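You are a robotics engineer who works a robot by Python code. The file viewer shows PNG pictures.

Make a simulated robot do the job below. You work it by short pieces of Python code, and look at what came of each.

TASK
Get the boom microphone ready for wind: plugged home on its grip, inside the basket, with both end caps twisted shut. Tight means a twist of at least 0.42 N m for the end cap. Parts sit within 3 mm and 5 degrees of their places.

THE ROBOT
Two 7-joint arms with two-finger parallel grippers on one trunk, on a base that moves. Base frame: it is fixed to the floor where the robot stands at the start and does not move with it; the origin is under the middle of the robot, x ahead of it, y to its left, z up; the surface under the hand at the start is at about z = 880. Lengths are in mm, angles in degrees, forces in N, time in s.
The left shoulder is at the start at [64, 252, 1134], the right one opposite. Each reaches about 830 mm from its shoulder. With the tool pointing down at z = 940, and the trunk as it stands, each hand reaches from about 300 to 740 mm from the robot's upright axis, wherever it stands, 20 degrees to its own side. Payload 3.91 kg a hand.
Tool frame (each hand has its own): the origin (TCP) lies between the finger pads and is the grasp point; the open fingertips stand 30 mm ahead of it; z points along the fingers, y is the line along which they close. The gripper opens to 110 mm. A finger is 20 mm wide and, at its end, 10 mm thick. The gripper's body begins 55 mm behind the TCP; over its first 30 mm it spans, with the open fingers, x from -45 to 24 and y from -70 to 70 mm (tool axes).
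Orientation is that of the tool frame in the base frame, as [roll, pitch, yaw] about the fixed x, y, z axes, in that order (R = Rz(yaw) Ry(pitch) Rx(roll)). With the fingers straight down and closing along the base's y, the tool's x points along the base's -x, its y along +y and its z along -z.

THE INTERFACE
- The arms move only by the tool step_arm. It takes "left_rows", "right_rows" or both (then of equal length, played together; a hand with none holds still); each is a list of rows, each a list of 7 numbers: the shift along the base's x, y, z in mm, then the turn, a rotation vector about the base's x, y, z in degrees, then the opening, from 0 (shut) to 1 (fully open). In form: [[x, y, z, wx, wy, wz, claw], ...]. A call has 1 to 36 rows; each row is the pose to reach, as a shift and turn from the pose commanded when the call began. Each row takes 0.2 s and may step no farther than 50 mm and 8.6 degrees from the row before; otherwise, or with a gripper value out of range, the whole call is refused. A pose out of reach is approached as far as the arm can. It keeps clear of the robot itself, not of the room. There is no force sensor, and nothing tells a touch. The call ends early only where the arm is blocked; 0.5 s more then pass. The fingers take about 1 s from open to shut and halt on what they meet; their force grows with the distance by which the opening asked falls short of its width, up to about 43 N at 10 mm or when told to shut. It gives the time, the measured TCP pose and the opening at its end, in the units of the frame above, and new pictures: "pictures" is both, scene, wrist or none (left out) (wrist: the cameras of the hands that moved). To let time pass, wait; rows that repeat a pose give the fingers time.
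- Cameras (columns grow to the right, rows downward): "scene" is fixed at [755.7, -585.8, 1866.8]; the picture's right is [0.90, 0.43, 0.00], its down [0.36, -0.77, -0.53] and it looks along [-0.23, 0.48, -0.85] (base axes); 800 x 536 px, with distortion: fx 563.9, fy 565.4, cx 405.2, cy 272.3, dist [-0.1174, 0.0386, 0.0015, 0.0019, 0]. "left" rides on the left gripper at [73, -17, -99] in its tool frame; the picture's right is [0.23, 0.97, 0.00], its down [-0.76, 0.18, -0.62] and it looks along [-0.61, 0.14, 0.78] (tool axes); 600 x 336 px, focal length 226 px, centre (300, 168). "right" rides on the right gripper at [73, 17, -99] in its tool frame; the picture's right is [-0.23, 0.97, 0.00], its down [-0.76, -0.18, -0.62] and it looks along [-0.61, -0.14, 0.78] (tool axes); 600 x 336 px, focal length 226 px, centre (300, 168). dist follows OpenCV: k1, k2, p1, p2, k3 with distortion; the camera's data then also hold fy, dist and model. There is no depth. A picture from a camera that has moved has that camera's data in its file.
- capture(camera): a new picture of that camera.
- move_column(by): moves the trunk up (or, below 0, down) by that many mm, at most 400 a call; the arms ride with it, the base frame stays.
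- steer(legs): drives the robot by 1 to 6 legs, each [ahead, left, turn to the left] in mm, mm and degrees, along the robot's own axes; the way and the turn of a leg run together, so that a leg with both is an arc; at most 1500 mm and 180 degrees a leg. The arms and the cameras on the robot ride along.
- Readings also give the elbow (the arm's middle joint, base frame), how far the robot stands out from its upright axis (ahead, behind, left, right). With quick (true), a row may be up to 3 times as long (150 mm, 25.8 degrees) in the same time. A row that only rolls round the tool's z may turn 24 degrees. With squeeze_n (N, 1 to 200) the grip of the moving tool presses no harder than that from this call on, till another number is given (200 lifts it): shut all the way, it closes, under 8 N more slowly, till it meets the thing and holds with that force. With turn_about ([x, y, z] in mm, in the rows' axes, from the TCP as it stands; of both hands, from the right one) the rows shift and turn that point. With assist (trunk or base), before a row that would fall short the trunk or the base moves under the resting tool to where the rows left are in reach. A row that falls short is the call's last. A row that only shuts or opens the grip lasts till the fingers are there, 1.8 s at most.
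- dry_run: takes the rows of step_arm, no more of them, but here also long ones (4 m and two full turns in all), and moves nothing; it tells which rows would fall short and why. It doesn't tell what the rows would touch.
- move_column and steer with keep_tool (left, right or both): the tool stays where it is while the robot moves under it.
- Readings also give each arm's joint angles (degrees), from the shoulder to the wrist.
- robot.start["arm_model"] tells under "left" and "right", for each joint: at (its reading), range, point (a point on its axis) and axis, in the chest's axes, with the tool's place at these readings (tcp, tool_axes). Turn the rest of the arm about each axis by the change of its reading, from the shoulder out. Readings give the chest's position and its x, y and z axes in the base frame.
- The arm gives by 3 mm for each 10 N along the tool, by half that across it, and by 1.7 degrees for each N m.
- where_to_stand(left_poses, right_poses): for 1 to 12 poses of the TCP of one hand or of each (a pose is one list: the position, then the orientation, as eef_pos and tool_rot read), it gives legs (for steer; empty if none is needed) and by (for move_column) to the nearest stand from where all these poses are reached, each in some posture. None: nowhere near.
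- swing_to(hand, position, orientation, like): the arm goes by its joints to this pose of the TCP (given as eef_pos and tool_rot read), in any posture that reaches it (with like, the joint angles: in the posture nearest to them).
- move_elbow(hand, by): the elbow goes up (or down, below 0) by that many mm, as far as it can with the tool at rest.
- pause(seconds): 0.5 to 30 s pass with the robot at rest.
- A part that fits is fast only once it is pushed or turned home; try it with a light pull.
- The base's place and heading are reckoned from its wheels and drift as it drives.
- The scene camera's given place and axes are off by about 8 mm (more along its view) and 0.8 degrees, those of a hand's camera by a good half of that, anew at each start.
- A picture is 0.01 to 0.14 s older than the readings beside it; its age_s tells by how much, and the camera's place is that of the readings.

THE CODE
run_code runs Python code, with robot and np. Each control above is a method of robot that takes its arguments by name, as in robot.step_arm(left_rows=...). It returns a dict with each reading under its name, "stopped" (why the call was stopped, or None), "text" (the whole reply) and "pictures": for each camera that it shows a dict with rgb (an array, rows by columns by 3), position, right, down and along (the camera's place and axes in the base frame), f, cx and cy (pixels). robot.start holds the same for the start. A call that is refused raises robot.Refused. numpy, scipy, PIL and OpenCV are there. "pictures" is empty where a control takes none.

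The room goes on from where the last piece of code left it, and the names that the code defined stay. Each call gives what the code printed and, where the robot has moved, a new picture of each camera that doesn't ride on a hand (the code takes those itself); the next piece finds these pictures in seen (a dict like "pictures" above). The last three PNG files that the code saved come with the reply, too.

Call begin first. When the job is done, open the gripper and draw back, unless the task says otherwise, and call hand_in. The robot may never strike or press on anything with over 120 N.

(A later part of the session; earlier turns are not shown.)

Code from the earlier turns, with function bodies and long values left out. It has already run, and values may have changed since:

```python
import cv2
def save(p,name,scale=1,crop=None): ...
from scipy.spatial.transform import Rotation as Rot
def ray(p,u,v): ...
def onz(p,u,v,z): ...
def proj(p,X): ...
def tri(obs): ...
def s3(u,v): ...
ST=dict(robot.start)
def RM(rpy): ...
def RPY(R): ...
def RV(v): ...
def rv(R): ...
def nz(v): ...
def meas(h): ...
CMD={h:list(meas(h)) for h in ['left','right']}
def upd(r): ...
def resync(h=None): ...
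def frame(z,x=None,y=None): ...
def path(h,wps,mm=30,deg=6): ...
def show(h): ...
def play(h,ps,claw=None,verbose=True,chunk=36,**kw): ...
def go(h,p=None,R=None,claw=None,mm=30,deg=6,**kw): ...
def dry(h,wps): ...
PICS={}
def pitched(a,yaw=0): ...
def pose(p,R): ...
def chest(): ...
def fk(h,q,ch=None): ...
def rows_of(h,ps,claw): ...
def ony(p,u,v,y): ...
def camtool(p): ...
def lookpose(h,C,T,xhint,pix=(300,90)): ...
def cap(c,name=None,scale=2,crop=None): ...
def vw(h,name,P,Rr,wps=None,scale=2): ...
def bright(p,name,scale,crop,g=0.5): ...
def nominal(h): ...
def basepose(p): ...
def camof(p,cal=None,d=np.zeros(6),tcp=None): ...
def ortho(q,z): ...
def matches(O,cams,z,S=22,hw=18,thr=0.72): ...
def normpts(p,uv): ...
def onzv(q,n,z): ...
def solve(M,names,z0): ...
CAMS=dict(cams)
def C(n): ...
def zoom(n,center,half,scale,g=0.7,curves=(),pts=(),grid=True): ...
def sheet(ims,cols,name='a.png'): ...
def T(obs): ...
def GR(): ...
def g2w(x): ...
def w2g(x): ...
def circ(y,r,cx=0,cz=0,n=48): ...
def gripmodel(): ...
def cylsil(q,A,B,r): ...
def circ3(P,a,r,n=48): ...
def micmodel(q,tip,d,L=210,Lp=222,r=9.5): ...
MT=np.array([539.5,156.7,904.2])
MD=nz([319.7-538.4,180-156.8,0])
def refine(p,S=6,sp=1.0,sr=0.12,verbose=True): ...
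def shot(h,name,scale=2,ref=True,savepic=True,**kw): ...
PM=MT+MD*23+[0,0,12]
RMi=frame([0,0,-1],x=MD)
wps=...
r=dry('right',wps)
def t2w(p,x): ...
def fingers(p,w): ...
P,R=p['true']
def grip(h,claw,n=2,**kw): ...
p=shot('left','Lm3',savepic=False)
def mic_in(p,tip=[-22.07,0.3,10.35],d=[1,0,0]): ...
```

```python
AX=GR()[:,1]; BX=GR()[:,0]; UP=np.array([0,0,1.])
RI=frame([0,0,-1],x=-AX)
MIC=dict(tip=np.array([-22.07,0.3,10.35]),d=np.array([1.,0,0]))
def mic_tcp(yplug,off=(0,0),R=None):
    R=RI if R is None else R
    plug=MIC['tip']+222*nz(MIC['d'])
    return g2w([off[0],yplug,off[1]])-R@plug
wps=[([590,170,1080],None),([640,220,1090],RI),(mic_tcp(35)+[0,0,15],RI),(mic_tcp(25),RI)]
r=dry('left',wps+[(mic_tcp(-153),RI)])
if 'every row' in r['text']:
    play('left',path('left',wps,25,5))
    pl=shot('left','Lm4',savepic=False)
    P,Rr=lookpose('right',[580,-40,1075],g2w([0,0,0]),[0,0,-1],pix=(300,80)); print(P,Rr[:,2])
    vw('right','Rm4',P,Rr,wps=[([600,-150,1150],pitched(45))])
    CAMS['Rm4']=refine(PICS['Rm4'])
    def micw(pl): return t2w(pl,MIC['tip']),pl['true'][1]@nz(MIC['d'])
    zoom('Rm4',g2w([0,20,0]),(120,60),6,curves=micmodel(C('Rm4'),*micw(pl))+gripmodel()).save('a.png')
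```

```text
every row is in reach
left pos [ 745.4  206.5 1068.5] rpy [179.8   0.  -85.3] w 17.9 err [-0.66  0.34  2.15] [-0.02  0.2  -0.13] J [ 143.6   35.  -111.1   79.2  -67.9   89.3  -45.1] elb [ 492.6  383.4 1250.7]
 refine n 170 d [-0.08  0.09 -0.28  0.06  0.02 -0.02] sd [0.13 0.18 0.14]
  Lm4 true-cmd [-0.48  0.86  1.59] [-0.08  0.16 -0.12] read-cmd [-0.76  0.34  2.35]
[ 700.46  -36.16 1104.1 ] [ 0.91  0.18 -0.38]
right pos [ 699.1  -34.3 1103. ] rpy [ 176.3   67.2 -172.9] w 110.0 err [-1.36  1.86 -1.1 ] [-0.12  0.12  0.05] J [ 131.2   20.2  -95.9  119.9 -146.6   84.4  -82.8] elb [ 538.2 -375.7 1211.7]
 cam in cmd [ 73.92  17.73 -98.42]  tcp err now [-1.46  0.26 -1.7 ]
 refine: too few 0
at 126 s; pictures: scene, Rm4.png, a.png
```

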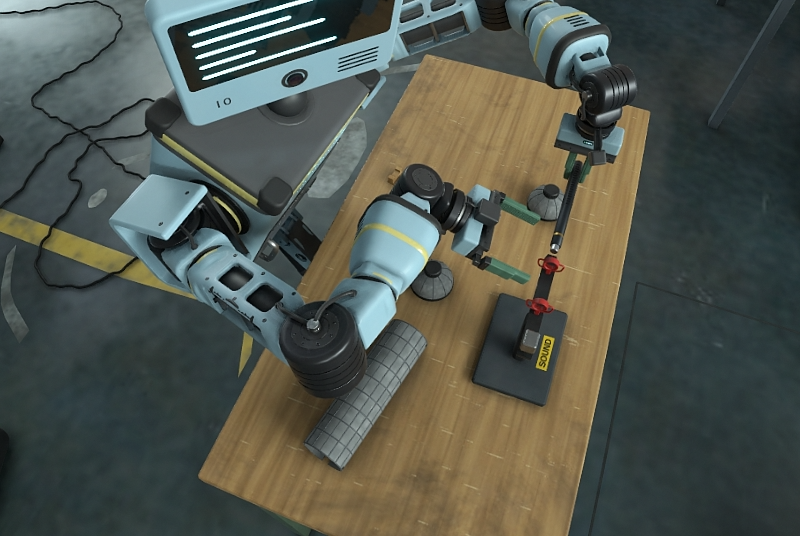

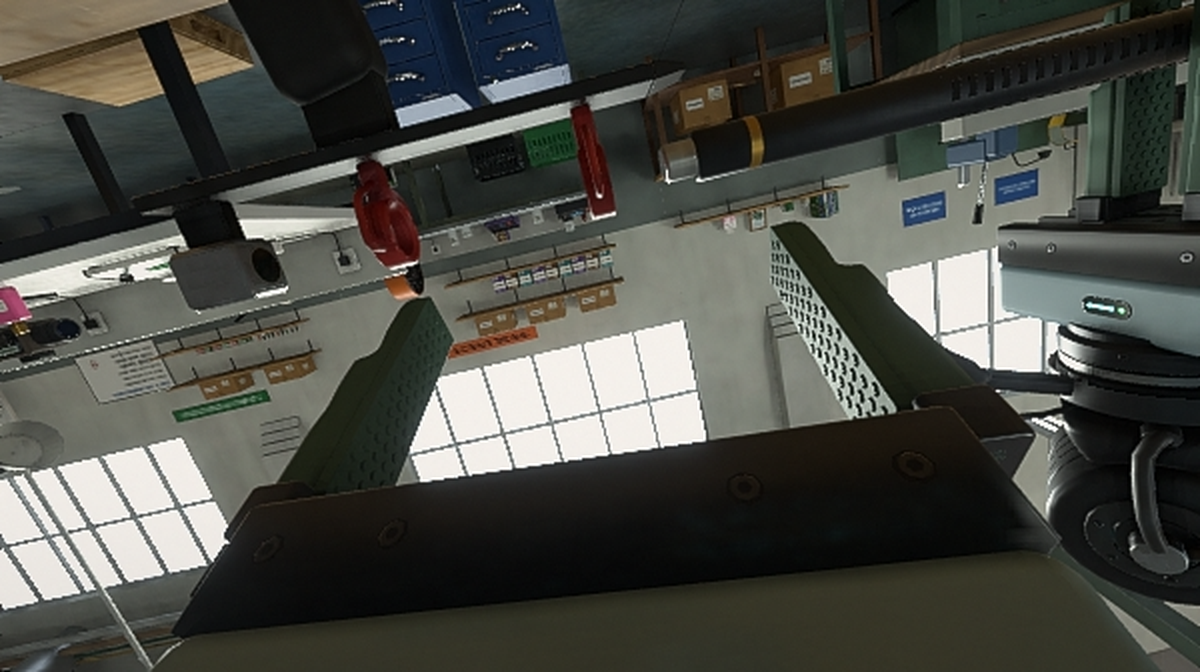

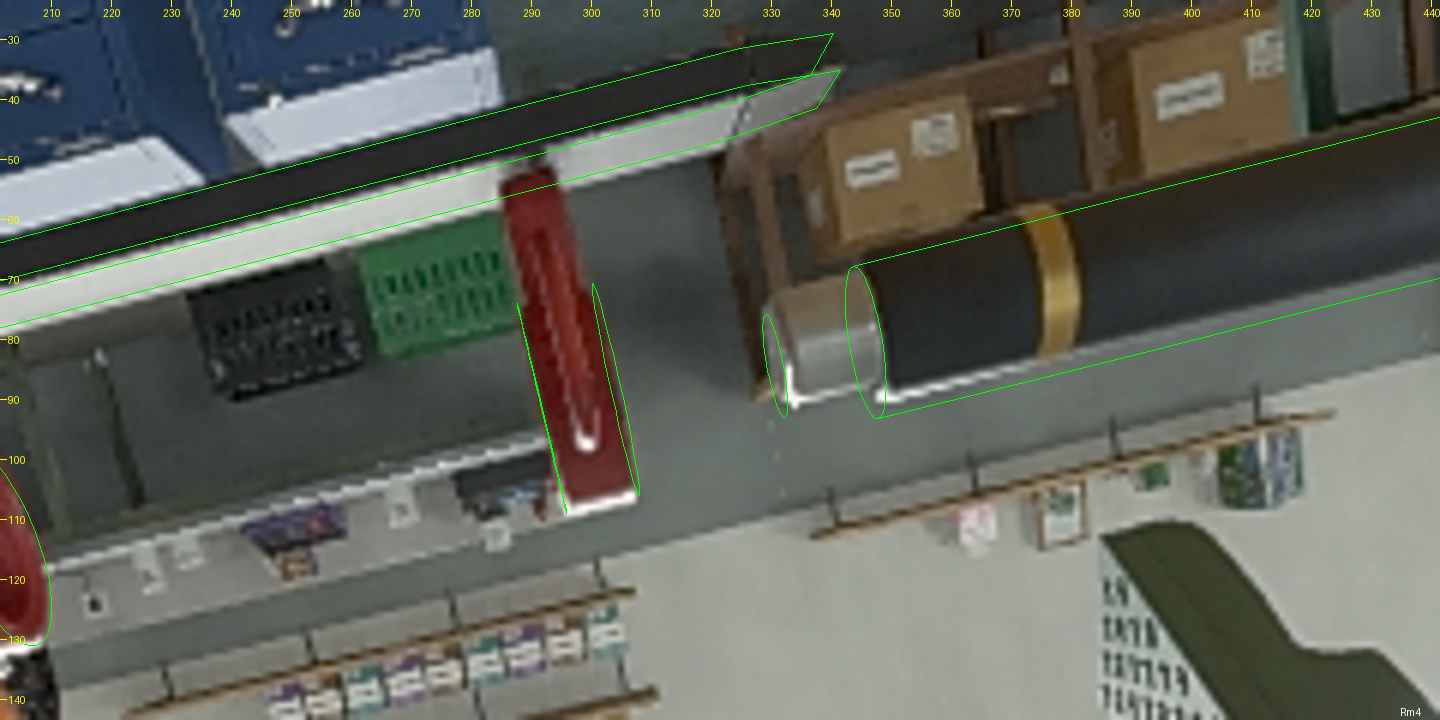

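```python
P,Rr=lookpose('right',[695,-30,1250],g2w([0,-10,0]),[-1,0,0],pix=(300,70)); print(P,Rr[:,2])
vw('right','Rm5',P,Rr,wps=[([690,-40,1150],None)])
CAMS['Rm5']=refine(PICS['Rm5'])
print('model plug in grip frame',w2g(t2w(pl,MIC['tip']+222*MIC['d'])),w2g(t2w(pl,MIC['tip'])))
zoom('Rm5',g2w([0,40,0]),(120,60),6,curves=micmodel(C('Rm5'),*micw(pl))+gripmodel()).save('a.png')
```

```text
[ 776.92  -40.38 1157.52] [ 0.09  0.07 -0.99]
right pos [ 776.5  -40.1 1156.1] rpy [ 176.1    5.1 -179.7] w 110.0 err [-0.42  0.28 -1.42] [-0.15  0.15  0.34] J [ 135.3   -2.5  -80.4   42.1  -84.7  102.8 -133.7] elb [ 539.1 -243.  1242. ]
 cam in cmd [ 71.34  15.4  -98.39]  tcp err now [ 0.78 -1.12 -0.52]
 refine n 168 d [-0.59  1.18 -0.12 -0.01  0.    0.08] sd [0.29 0.2  0.11]
model plug in grip frame [-0.86 25.89  1.83] [ -0.39 247.89   1.57]
at 130 s; pictures: scene, Rm5.png, a.png
```

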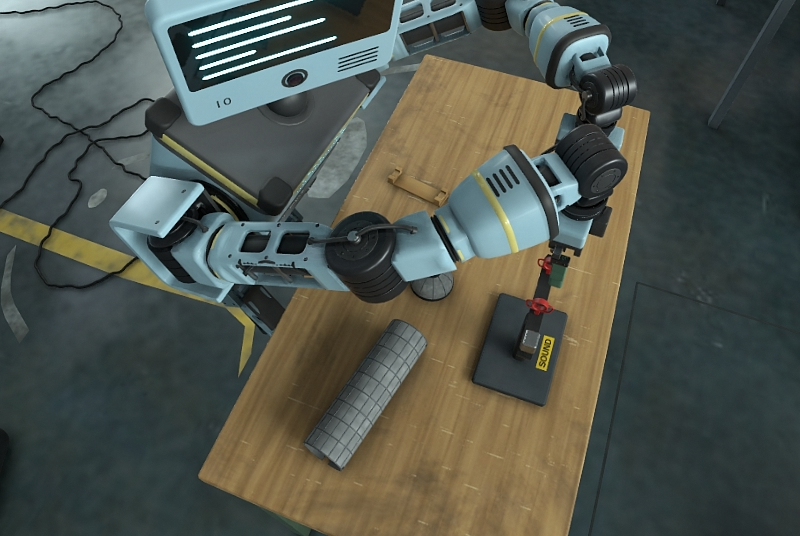

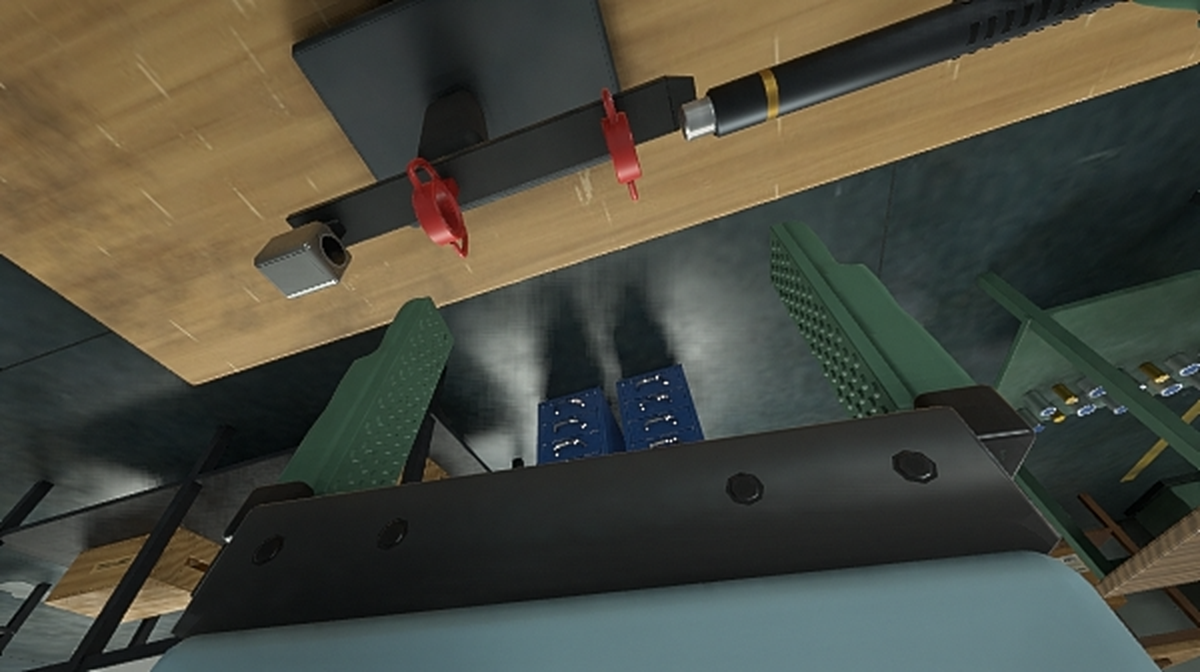

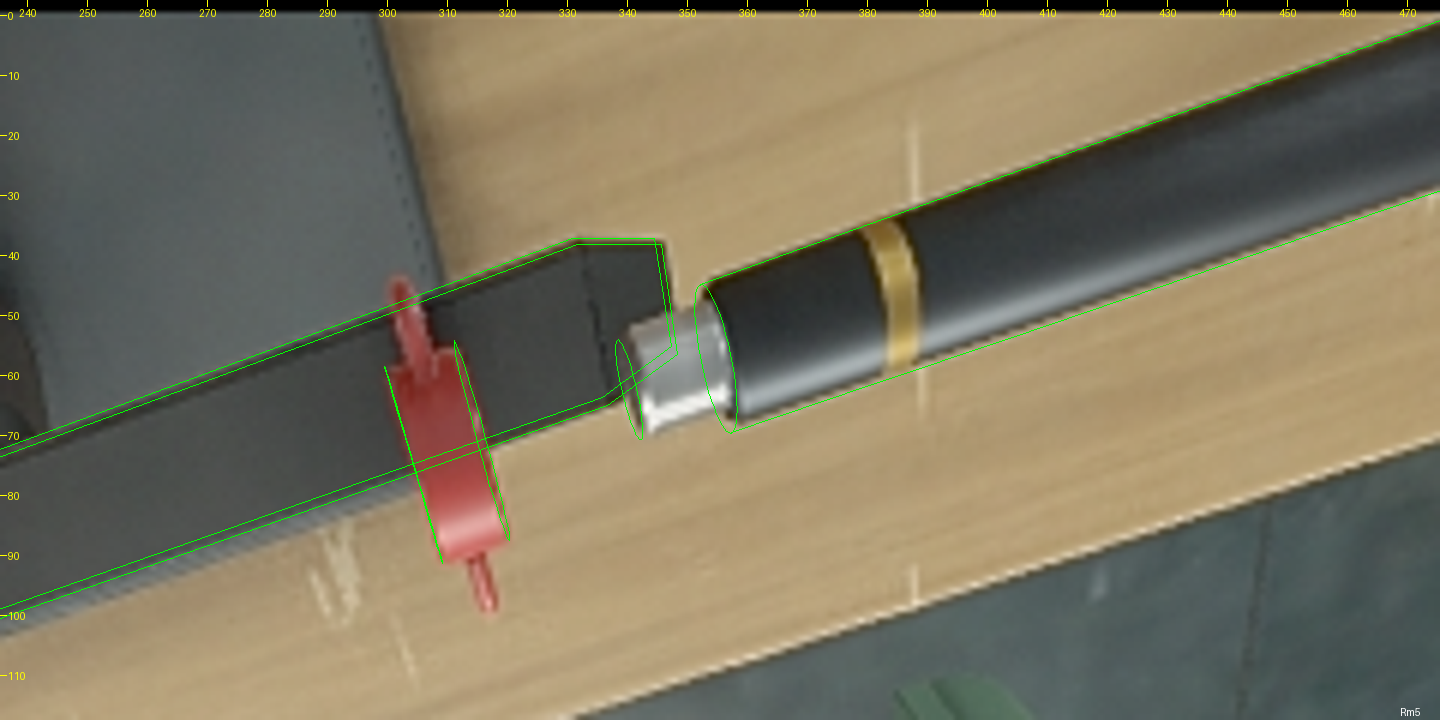

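```python
MIC['d']=nz([1,0,0.0068]); MIC['tip']=np.array([-23.0,0.3,10.35])
RI=RV(rv(Rot.align_vectors([-AX],[RI@MIC['d']])[0].as_matrix()))@RI
print(RI@MIC['d'],-AX)
P,Rr=lookpose('right',[578,-100,1085],g2w([0,-70,-15]),[0,0,-1],pix=(300,95)); print(P,Rr[:,2])
vw('right','Rm6',P,Rr,wps=[([690,-80,1160],pitched(30))])
go('left',mic_tcp(12,(0.3,-0.3)),RI,mm=6)
pl=shot('left','Lm6',savepic=False)
print('model plug in grip frame',w2g(t2w(pl,MIC['tip']+222*MIC['d'])),w2g(t2w(pl,MIC['tip'])))
shot('right','Rm6',savepic=False,ref=False)
zoom('Rm6',g2w([0,-30,0]),(150,70),5,curves=micmodel(C('Rm6'),*micw(pl))+gripmodel()).save('a.png')
```

```text
[ 0.08 -1.    0.  ] [ 0.08 -1.   -0.  ]
[ 701.77 -101.1  1092.11] [ 0.83  0.14 -0.54]
right pos [ 702.7 -100.1 1091.6] rpy [ 174.5   57.1 -176.7] w 110.0 err [ 0.93  1.   -0.51] [ 0.37 -0.03  0.22] J [ 130.9   31.3  -93.   122.7 -135.    80.8  -89.1] elb [ 516.6 -433.4 1203.1]
 cam in cmd [ 71.65  16.81 -97.49]  tcp err now [ 0.93 -0.5  -0.01]
left pos [ 746.7  189.  1066.2] rpy [180.   -0.3 -85.2] w 17.9 err [-0.83 -3.37 -0.01] [ 0.09  0.01 -0.03] J [ 142.9   33.2 -110.6   78.7  -67.7   88.7  -43.7] elb [ 499.8  373.6 1253.8]
 refine n 122 d [ 0.91  0.91  0.85  0.06 -0.04 -0.06] sd [0.16 0.23 0.16]
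  Lm6 true-cmd [-0.06 -1.01  0.48] [ 0.15  0.02 -0.1 ] read-cmd [-0.73 -3.07 -0.11]
model plug in grip frame [-0.18 11.03 -0.35] [  0.19 233.03   0.24]
  Rm6 true-cmd [ 1.48 -0.07  0.09] [0.32 0.21 0.1 ] read-cmd [ 0.93 -0.5   0.09]
at 135 s; pictures: scene, Rm6.png, a.png
```

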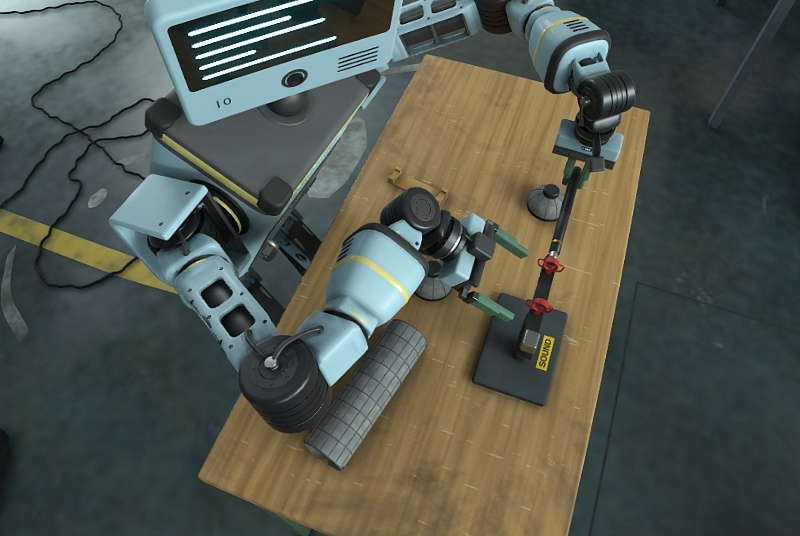

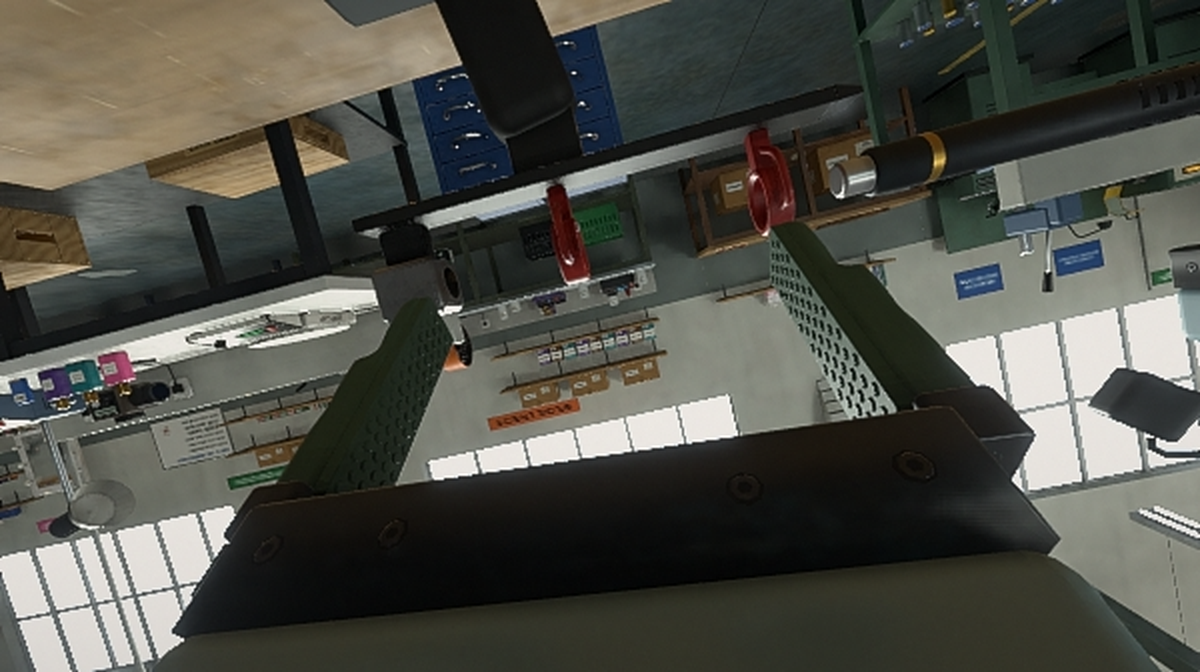

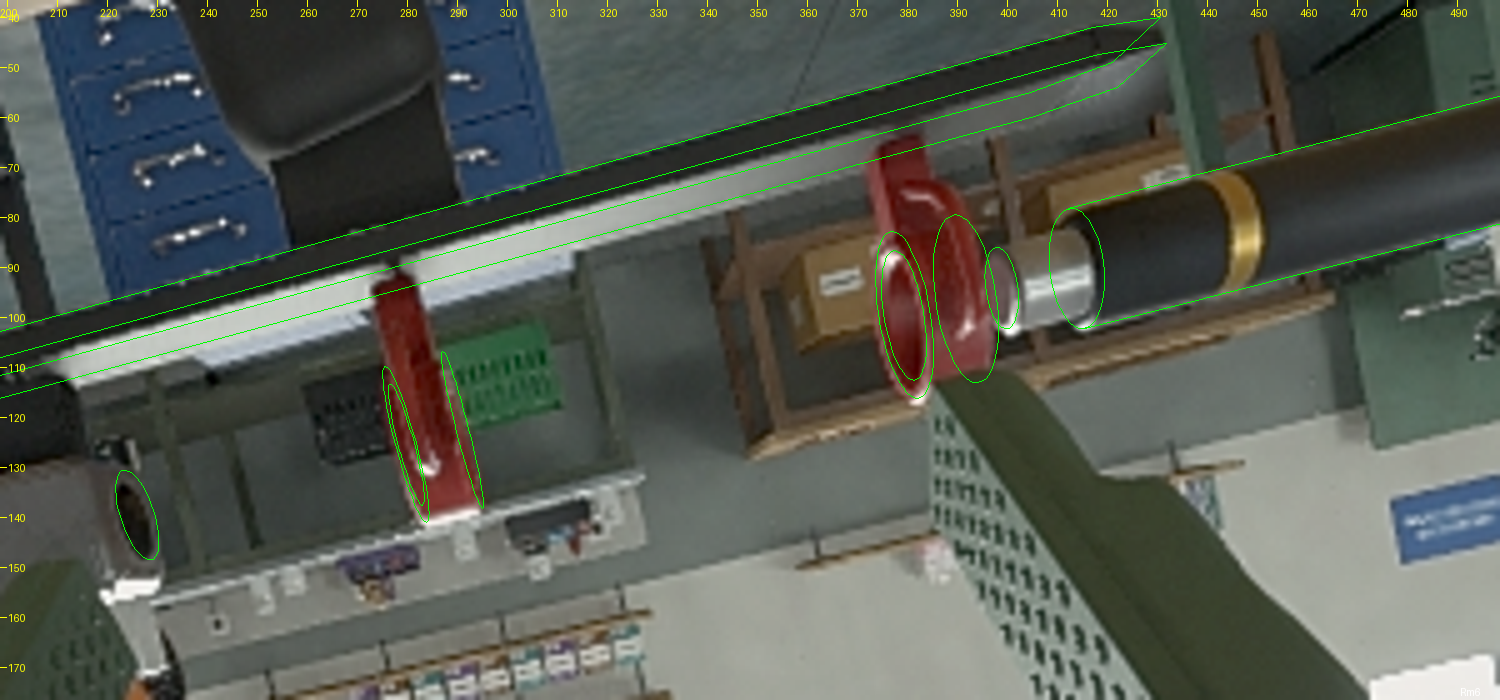

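```python
def ins(y,off=(0.3,-0.3),mm=4,tag='x'):
    ok=go('left',mic_tcp(y,off),RI,mm=mm,verbose=False)
    pl=shot('left','Li'+tag,savepic=False)
    pg=w2g(t2w(pl,MIC['tip']+222*MIC['d']))
    print('cmd',y,'plug',pg,'tip',w2g(t2w(pl,MIC['tip'])))
    return ok,pl,pg
for y in [-4,-20,-70]:
    ok,pl,pg=ins(y)
    if not ok or pg[1]-y>2: break
shot('right','Rm7',savepic=False,ref=False)
zoom('Rm7',g2w([0,-60,0]),(150,70),5,curves=micmodel(C('Rm7'),*micw(pl))+gripmodel()).save('a.png')
```

```text
refine n 130 d [-0.57 -0.41 -0.52  0.05 -0.02 -0.05] sd [0.16 0.23 0.17]
  Lix true-cmd [0.54 0.34 1.03] [ 0.13  0.02 -0.07] read-cmd [ 1.13 -0.33  2.09]
cmd -4 plug [ 0.63 -3.68  0.29] tip [  0.89 218.32   0.78]
 refine n 101 d [ 0.24  0.02  0.36  0.01  0.01 -0.  ] sd [0.19 0.27 0.19]
  Lix true-cmd [-0.18  0.39  0.34] [ 0.03  0.02 -0.01] read-cmd [-0.02  0.21 -0.01]
cmd -20 plug [  0.11 -19.59  -0.07] tip [  0.15 202.41   0.06]
 refine n 101 d [ 0.55  0.51  0.56  0.02  0.02 -0.02] sd [0.18 0.23 0.2 ]
  Lix true-cmd [ 0.24 -0.3  -0.11] [-0.01  0.04 -0.14] read-cmd [-0.13 -2.36 -0.31]
cmd -70 plug [  0.   -70.32  -0.4 ] tip [  0.56 151.68  -0.41]
  Rm7 true-cmd [ 1.43 -0.17  0.19] [0.35 0.2  0.09] read-cmd [ 0.83 -0.6   0.19]
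at 142 s; pictures: scene, a.png
```

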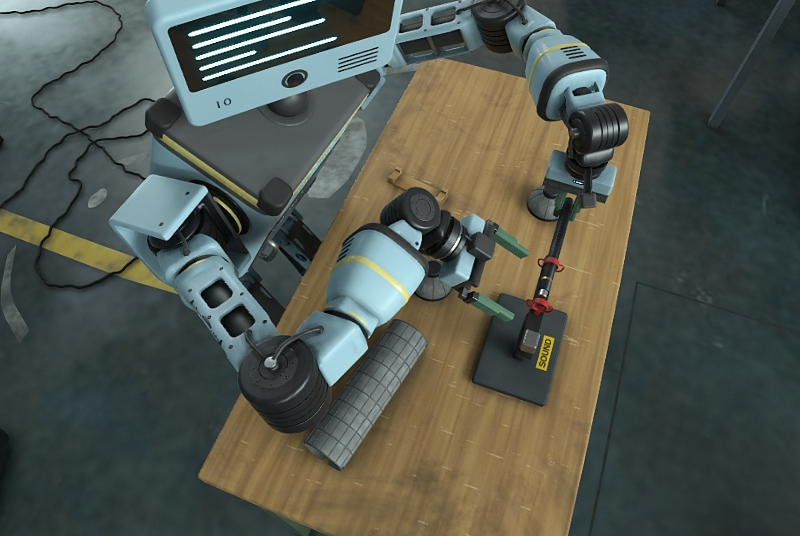

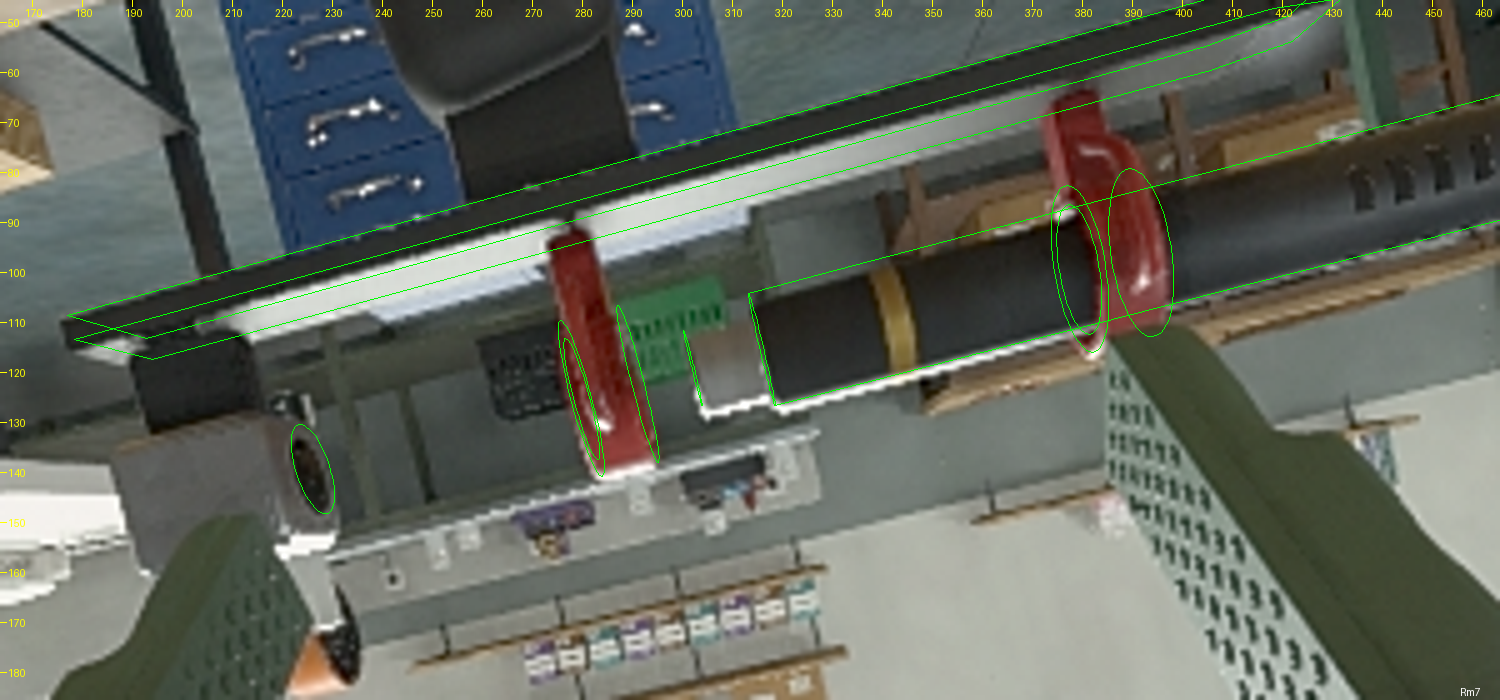

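```python
for y in [-88,-106,-134,-143]:
    ok,pl,pg=ins(y,(0.2,-0.1),mm=4 if y>-140 else 2)
    if not ok or pg[1]-y>2: break
shot('right','Rm8',savepic=False,ref=False)
zoom('Rm8',g2w([0,-100,-5]),(90,50),8,curves=micmodel(C('Rm8'),*micw(pl))+gripmodel()).save('a.png')
save(pl,'b.png',2)
```

```text
refine n 158 d [ 0.45 -0.21 -0.07  0.   -0.01  0.02] sd [0.15 0.19 0.15]
  Lix true-cmd [-0.05  0.47  0.38] [ 0.1   0.02 -0.06] read-cmd [ 0.15 -0.72  1.09]
cmd -88 plug [ -0.01 -87.51  -0.07] tip [  0.21 134.49   0.33]
 refine n 168 d [ 0.58  0.43 -0.1   0.07 -0.03 -0.08] sd [0.14 0.18 0.15]
  Lix true-cmd [-0.03 -0.27  0.6 ] [ 0.16  0.04 -0.08] read-cmd [-0.66 -1.38  1.09]
cmd -106 plug [  -0.13 -106.24   -0.07] tip [  0.17 115.76   0.57]
 refine n 52 d [ 0.9  -0.19  0.2  -0.   -0.07 -0.01] sd [0.25 0.27 0.27]
  Lix true-cmd [0.01 0.06 0.1 ] [-0.07  0.04 -0.06] read-cmd [ 0.78 -0.48  0.29]
cmd -134 plug [   0.01 -133.95    0.24] tip [ 0.23 88.05 -0.02]
 refine n 95 d [ 1.15  0.3   0.01  0.02 -0.02 -0.12] sd [0.19 0.23 0.22]
  Lix true-cmd [-0.24 -0.63  0.54] [ 0.17  0.02 -0.  ] read-cmd [-0.08 -1.91  0.69]
cmd -143 plug [  -0.1  -143.57   -0.16] tip [-0.1  78.43  0.51]
  Rm8 true-cmd [ 1.03 -0.17  0.41] [0.32 0.2  0.09] read-cmd [ 0.43 -0.6   0.39]
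at 150 s; pictures: scene, a.png, b.png
```

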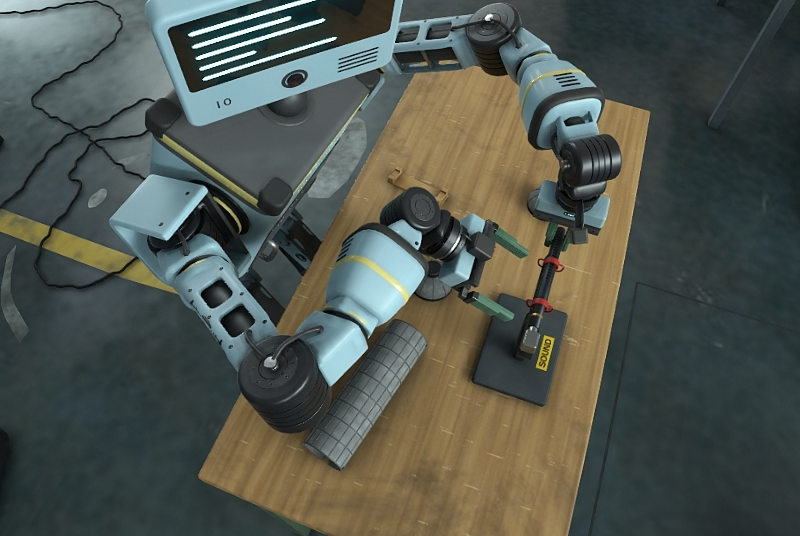

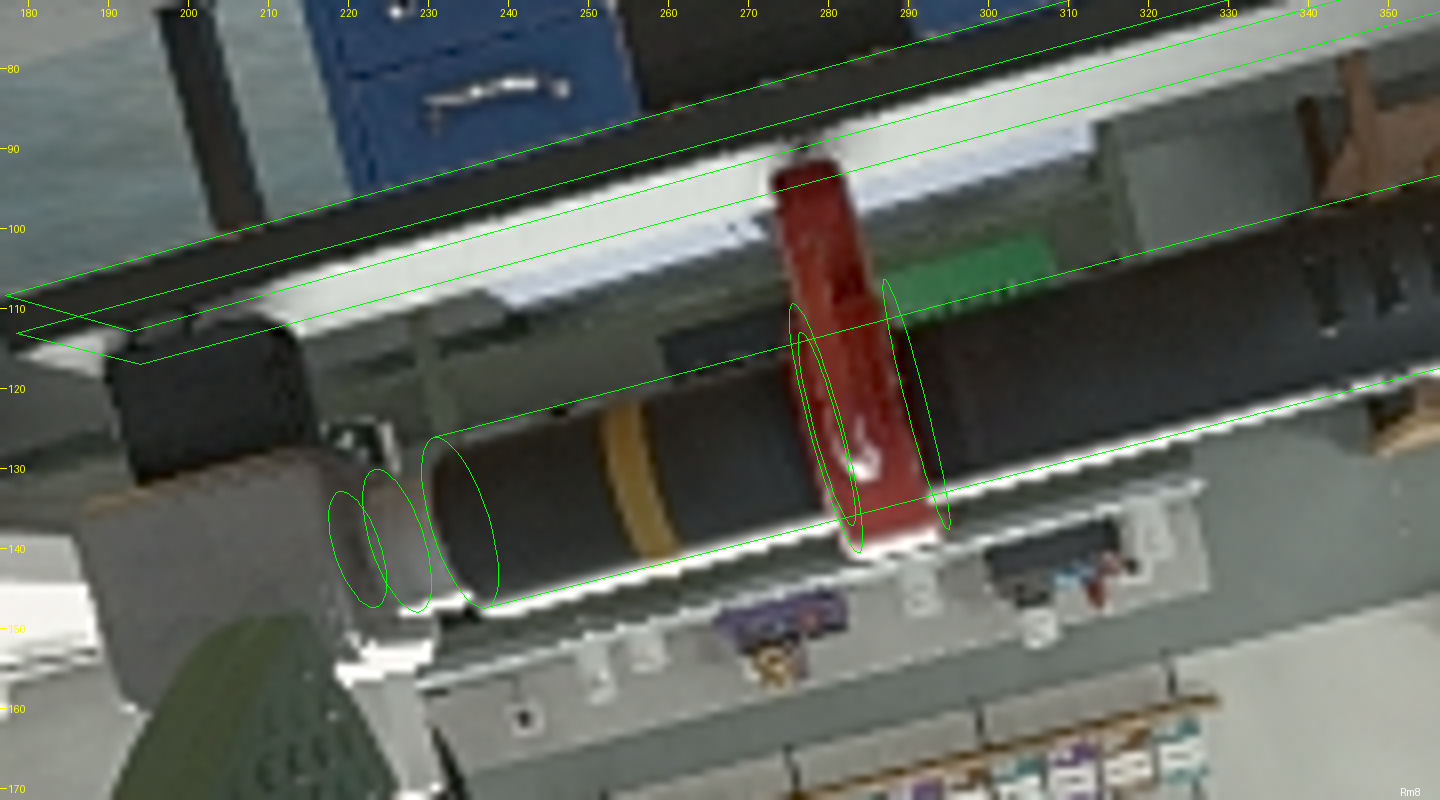

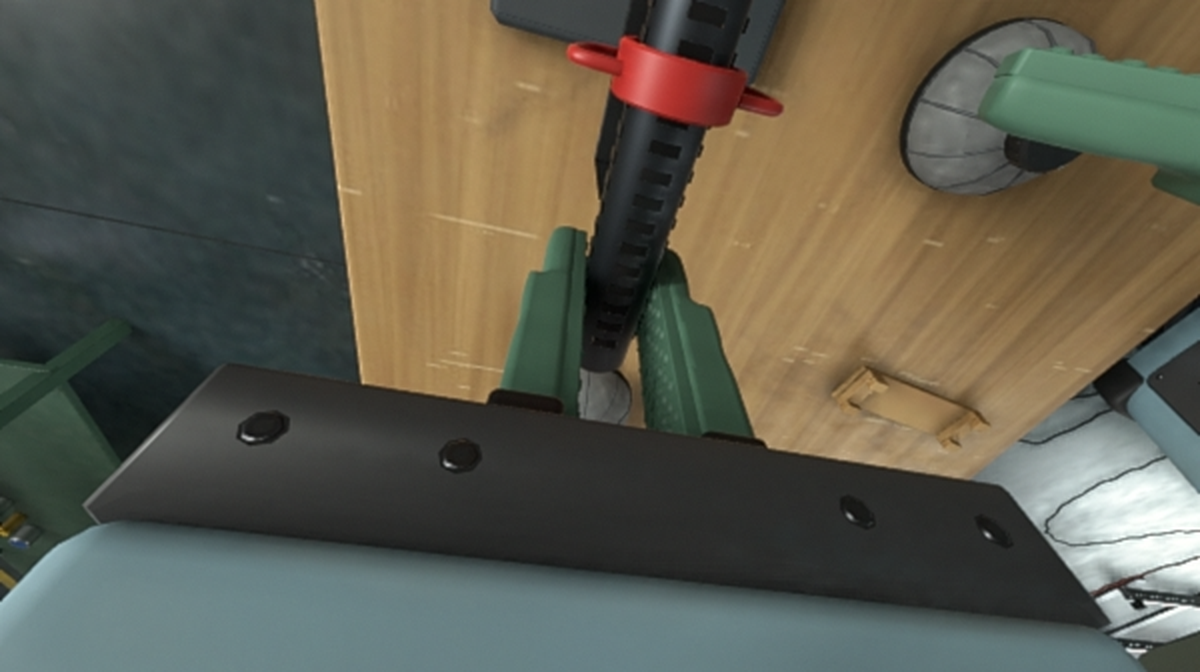

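```python
def track(pa,pb,uv,hw=10,S=12):
    ga=pa['rgb'].astype(np.float32); gb=pb['rgb'].astype(np.float32); u,v=int(uv[0]),int(uv[1])
    gb=cv2.copyMakeBorder(gb,S,S,S,S,cv2.BORDER_REPLICATE)
    r=cv2.matchTemplate(gb[v-hw:v+hw+2*S+1,u-hw:u+hw+2*S+1],ga[v-hw:v+hw+1,u-hw:u+hw+1],cv2.TM_CCOEFF_NORMED); k=np.unravel_index(r.argmax(),r.shape)
    if min(k)==0 or max(k)==2*S: return np.array([99,99,r[k]])
    sub=lambda l,c,h:0.5*(l-h)/(l-2*c+h)
    return np.array([k[1]-S+sub(r[k[0],k[1]-1],r[k],r[k[0],k[1]+1]),k[0]-S+sub(r[k[0]-1,k[1]],r[k],r[k[0]+1,k[1]]),r[k]])
ref=PICS['Rm8']; refL=pl; refS=cap('scene')
def mon():
    p=cap('right'); s=cap('scene')
    print('   ring',track(ref,p,(278,95)),'bg',track(ref,p,(268,205)),'band',track(ref,p,(256,128),7,16),'inhand',track(refL,PICS['Lix'],(315,140),12),'scene label',track(refS,s,(546,352)))
    return p
for y in [-146,-148,-150,-152,-154]:
    ok,pl,pg=ins(y,(0.2,-0.1),mm=2); p=mon()
    if not ok or pg[1]-y>3.0: break
p['bp']=ref['bp']; PICS['Rm9']=p
zoom('Rm9',g2w([0,-100,-5]),(90,50),8).save('a.png')
```

```text
refine n 35 d [-0.2  -0.2  -0.2  -0.02 -0.04  0.04] sd [0.29 0.33 0.32]
  Lix true-cmd [ 0.13 -0.9   0.65] [0.13 0.04 0.03] read-cmd [ 0.97 -1.32  1.19]
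cmd -146 plug [   0.35 -146.89    0.09] tip [ 0.24 75.11  0.61]
   ring [-0.02  0.03  0.99] bg [0.01 0.02 0.99] band [-3.92  0.8   0.94] inhand [0.   0.01 0.99] scene label [-0.   -0.01  1.  ]
 refine n 57 d [ 0.59 -0.01  0.23  0.01 -0.04  0.02] sd [0.25 0.29 0.27]
  Lix true-cmd [ 0.13 -0.32  0.67] [ 0.16  0.06 -0.03] read-cmd [ 0.4  -0.13  1.09]
cmd -148 plug [   0.2  -148.29    0.01] tip [ 0.3  73.7   0.63]
   ring [-0.11  0.    0.99] bg [-0.04  0.01  0.99] band [-5.78  0.99  0.94] inhand [0.07 0.04 0.99] scene label [ 0. -0.  1.]
 refine n 57 d [ 0.42 -0.13  1.1   0.01 -0.    0.03] sd [0.26 0.29 0.29]
  Lix true-cmd [0.31 0.05 0.78] [ 0.16  0.09 -0.05] read-cmd [ 0.43 -0.64  0.19]
cmd -150 plug [   0.31 -149.95    0.12] tip [ 0.52 72.05  0.74]
   ring [-0.03 -0.01  1.  ] bg [-0.05  0.01  0.99] band [-7.14  2.89  0.93] inhand [0.08 0.1  0.99] scene label [ 0. -0.  1.]
 refine n 49 d [ 0.26  0.   -0.19  0.01 -0.03  0.02] sd [0.27 0.29 0.28]
  Lix true-cmd [-0.08  0.15  0.85] [0.08 0.01 0.03] read-cmd [ 0.27 -0.25  1.79]
cmd -152 plug [   0.23 -151.82    0.47] tip [ 0.12 70.18  0.78]
   ring [-0.02  0.03  0.99] bg [0.01 0.02 0.99] band [-9.78  2.24  0.92] inhand [0.08 0.02 0.98] scene label [ 0. -0.  1.]
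 refine n 53 d [ 0.27  0.03 -0.25  0.02 -0.02 -0.  ] sd [0.27 0.29 0.29]
  Lix true-cmd [-0.13  2.17  0.78] [ 0.08  0.02 -0.  ] read-cmd [0.2  1.75 1.79]
cmd -154 plug [   0.23 -151.81    0.41] tip [ 0.25 70.19  0.71]
   ring [-0.45  0.04  0.97] bg [-0.13  0.    0.99] band [-9.99  2.77  0.97] inhand [0.11 0.   0.98] scene label [ 0. -0.  1.]
at 155 s; pictures: scene, a.png
```

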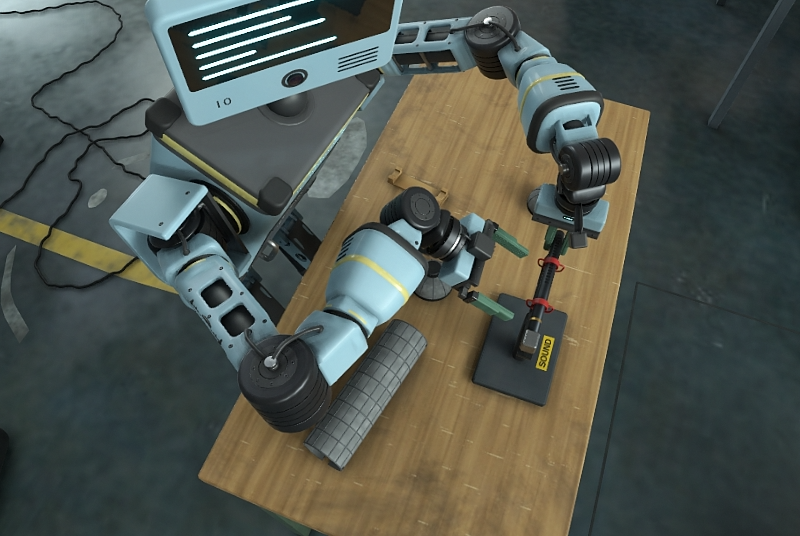

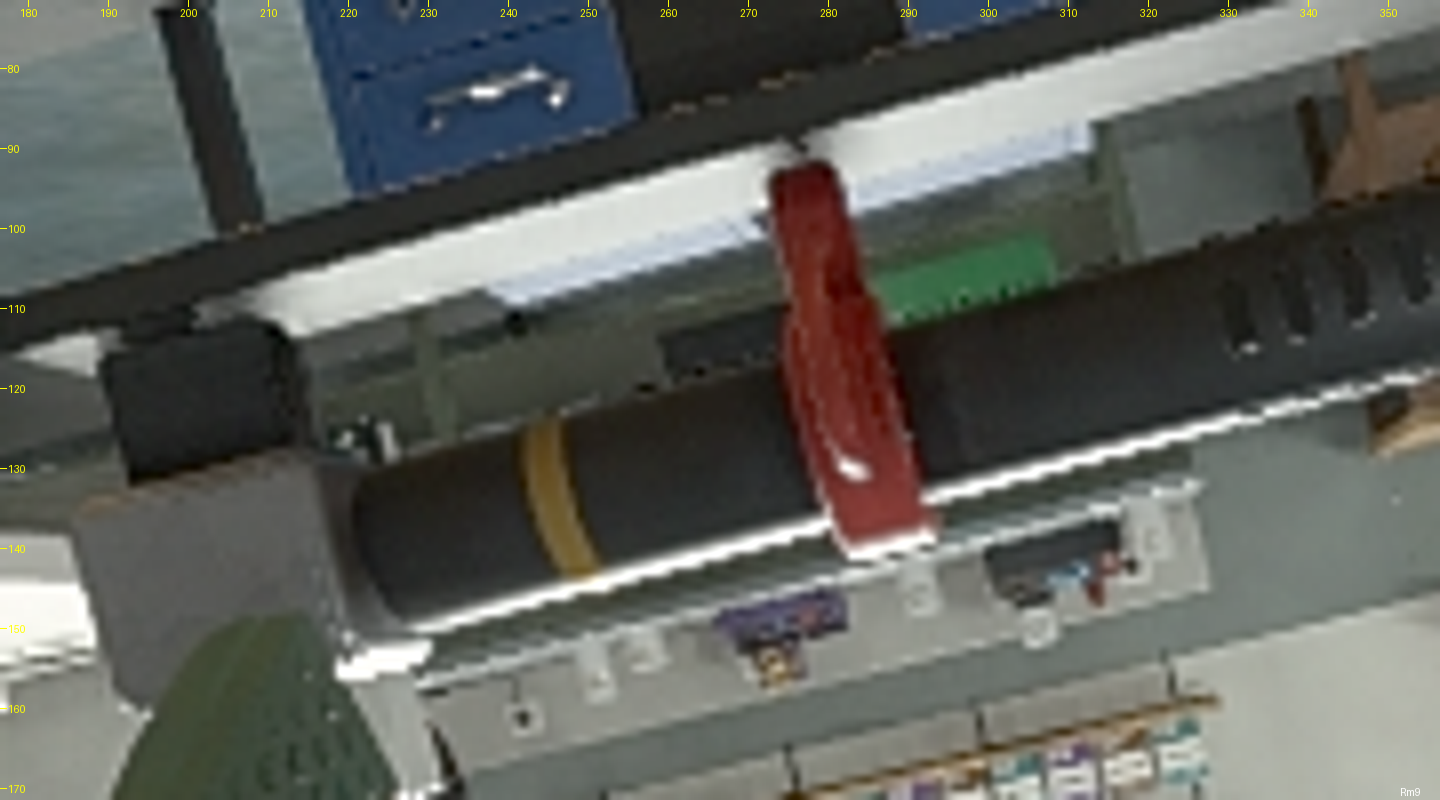

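```python
for y in [-155.5,-152,-150.5]:
    ok,pl,pg=ins(y,(0.2,0.2),mm=2); p=mon()
```

```text
refine n 66 d [ 0.18  0.07 -0.18  0.02 -0.03 -0.01] sd [0.25 0.28 0.28]
  Lix true-cmd [-0.24  3.64  0.67] [ 0.1   0.02 -0.02] read-cmd [0.17 3.14 1.59]
cmd -155.5 plug [   0.2  -151.83    0.52] tip [ 0.28 70.17  0.91]
   ring [-1.12  0.04  0.98] bg [-0.28 -0.01  0.97] band [-10.8    2.49   0.92] inhand [ 0.02 -0.06  0.98] scene label [ 0. -0.  1.]
 refine n 53 d [ 0.19  0.02 -0.21  0.01 -0.03 -0.  ] sd [0.26 0.29 0.29]
  Lix true-cmd [-0.04  0.12  0.52] [ 0.07  0.01 -0.  ] read-cmd [ 0.37 -0.35  1.49]
cmd -152 plug [   0.17 -151.87    0.47] tip [ 0.17 70.13  0.75]
   ring [-0.15  0.02  0.99] bg [-0.05  0.    0.99] band [-9.8   2.21  0.94] inhand [ 0.05 -0.02  0.98] scene label [0. 0. 1.]
 refine n 50 d [ 0.28  0.06 -0.3   0.02 -0.02  0.  ] sd [0.27 0.3  0.29]
  Lix true-cmd [ 0.18 -1.34  0.53] [ 0.08  0.02 -0.01] read-cmd [ 0.49 -1.84  1.59]
cmd -150.5 plug [   0.24 -151.84    0.46] tip [ 0.26 70.16  0.76]
   ring [ 0.29 -0.06  0.98] bg [0.01 0.01 1.  ] band [-9.05  2.4   0.97] inhand [ 0.02 -0.04  0.98] scene label [0.   0.01 1.  ]
at 159 s; pictures: scene
```

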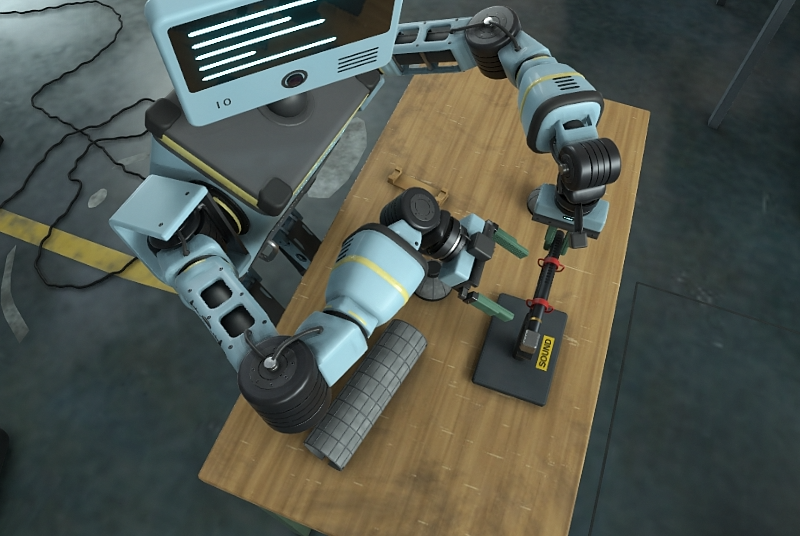

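```python
go('left',mic_tcp(-151.9,(0.2,0.2)),RI,verbose=False)
grip('left',0.5,3)
go('left',CMD['left'][0]+[0,0,60],mm=15)
p=cap('right'); print('band',track(ref,p,(256,128),7,16),'ring',track(ref,p,(278,95)))
go('left',[680,130,1140],claw=1.0)
go('right',[620,-200,1140],pitched(30))
BK=dict(A=np.array([531,-440,921.]),B=np.array([566,-175,921.]),r=42.)
def bmodel(q,A,B,r): return cylsil(q,A,B,r)+[circ3(A,B-A,r),circ3(B,B-A,r)]
sheet([zoom(n,(BK['A']+BK['B'])/2,(150,85),3,curves=bmodel(C(n),**BK)) for n in ['Rc','Rd','Re','Rf']],2)
```

```text
left pos [ 761.3   28.  1064.8] rpy [180.   -0.3 -85.2] w 54.9 err [ 0.07 -1.05 -1.91] [ 0.09  0.01 -0.03] J [ 139.7    9.9 -108.1   63.1  -63.8   88.2  -35.8] elb [ 539.   244.1 1253.8]
left pos [ 761.7   27.  1126.4] rpy [180.   -0.3 -85.2] w 54.9 err [ 0.47 -2.05 -0.31] [ 0.09  0.01 -0.03] J [ 143.4    7.5 -105.4   56.2  -61.9   95.1  -38.5] elb [ 534.2  230.1 1274.5]
band [-9.42  3.41  0.91] ring [0.08 0.06 0.99]
left pos [ 679.7  131.6 1139.1] rpy [-180.    -0.5  -85.3] w 110.1 err [-0.3  1.6 -0.9] [-0.11 -0.01 -0.13] J [ 152.5   31.6 -107.1   89.1  -60.2   92.8  -31.2] elb [ 479.2  363.7 1293.4]
right pos [ 619.9 -202.1 1138.2] rpy [ 179.7   29.8 -179.9] w 110.0 err [-0.1 -2.1 -1.8] [0.26 0.2  0.25] J [ 140.6   44.1  -82.9  124.4  -92.2   94.4 -100.2] elb [ 465.5 -498.9 1240.7]
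at 164 s; pictures: scene, a.png
```

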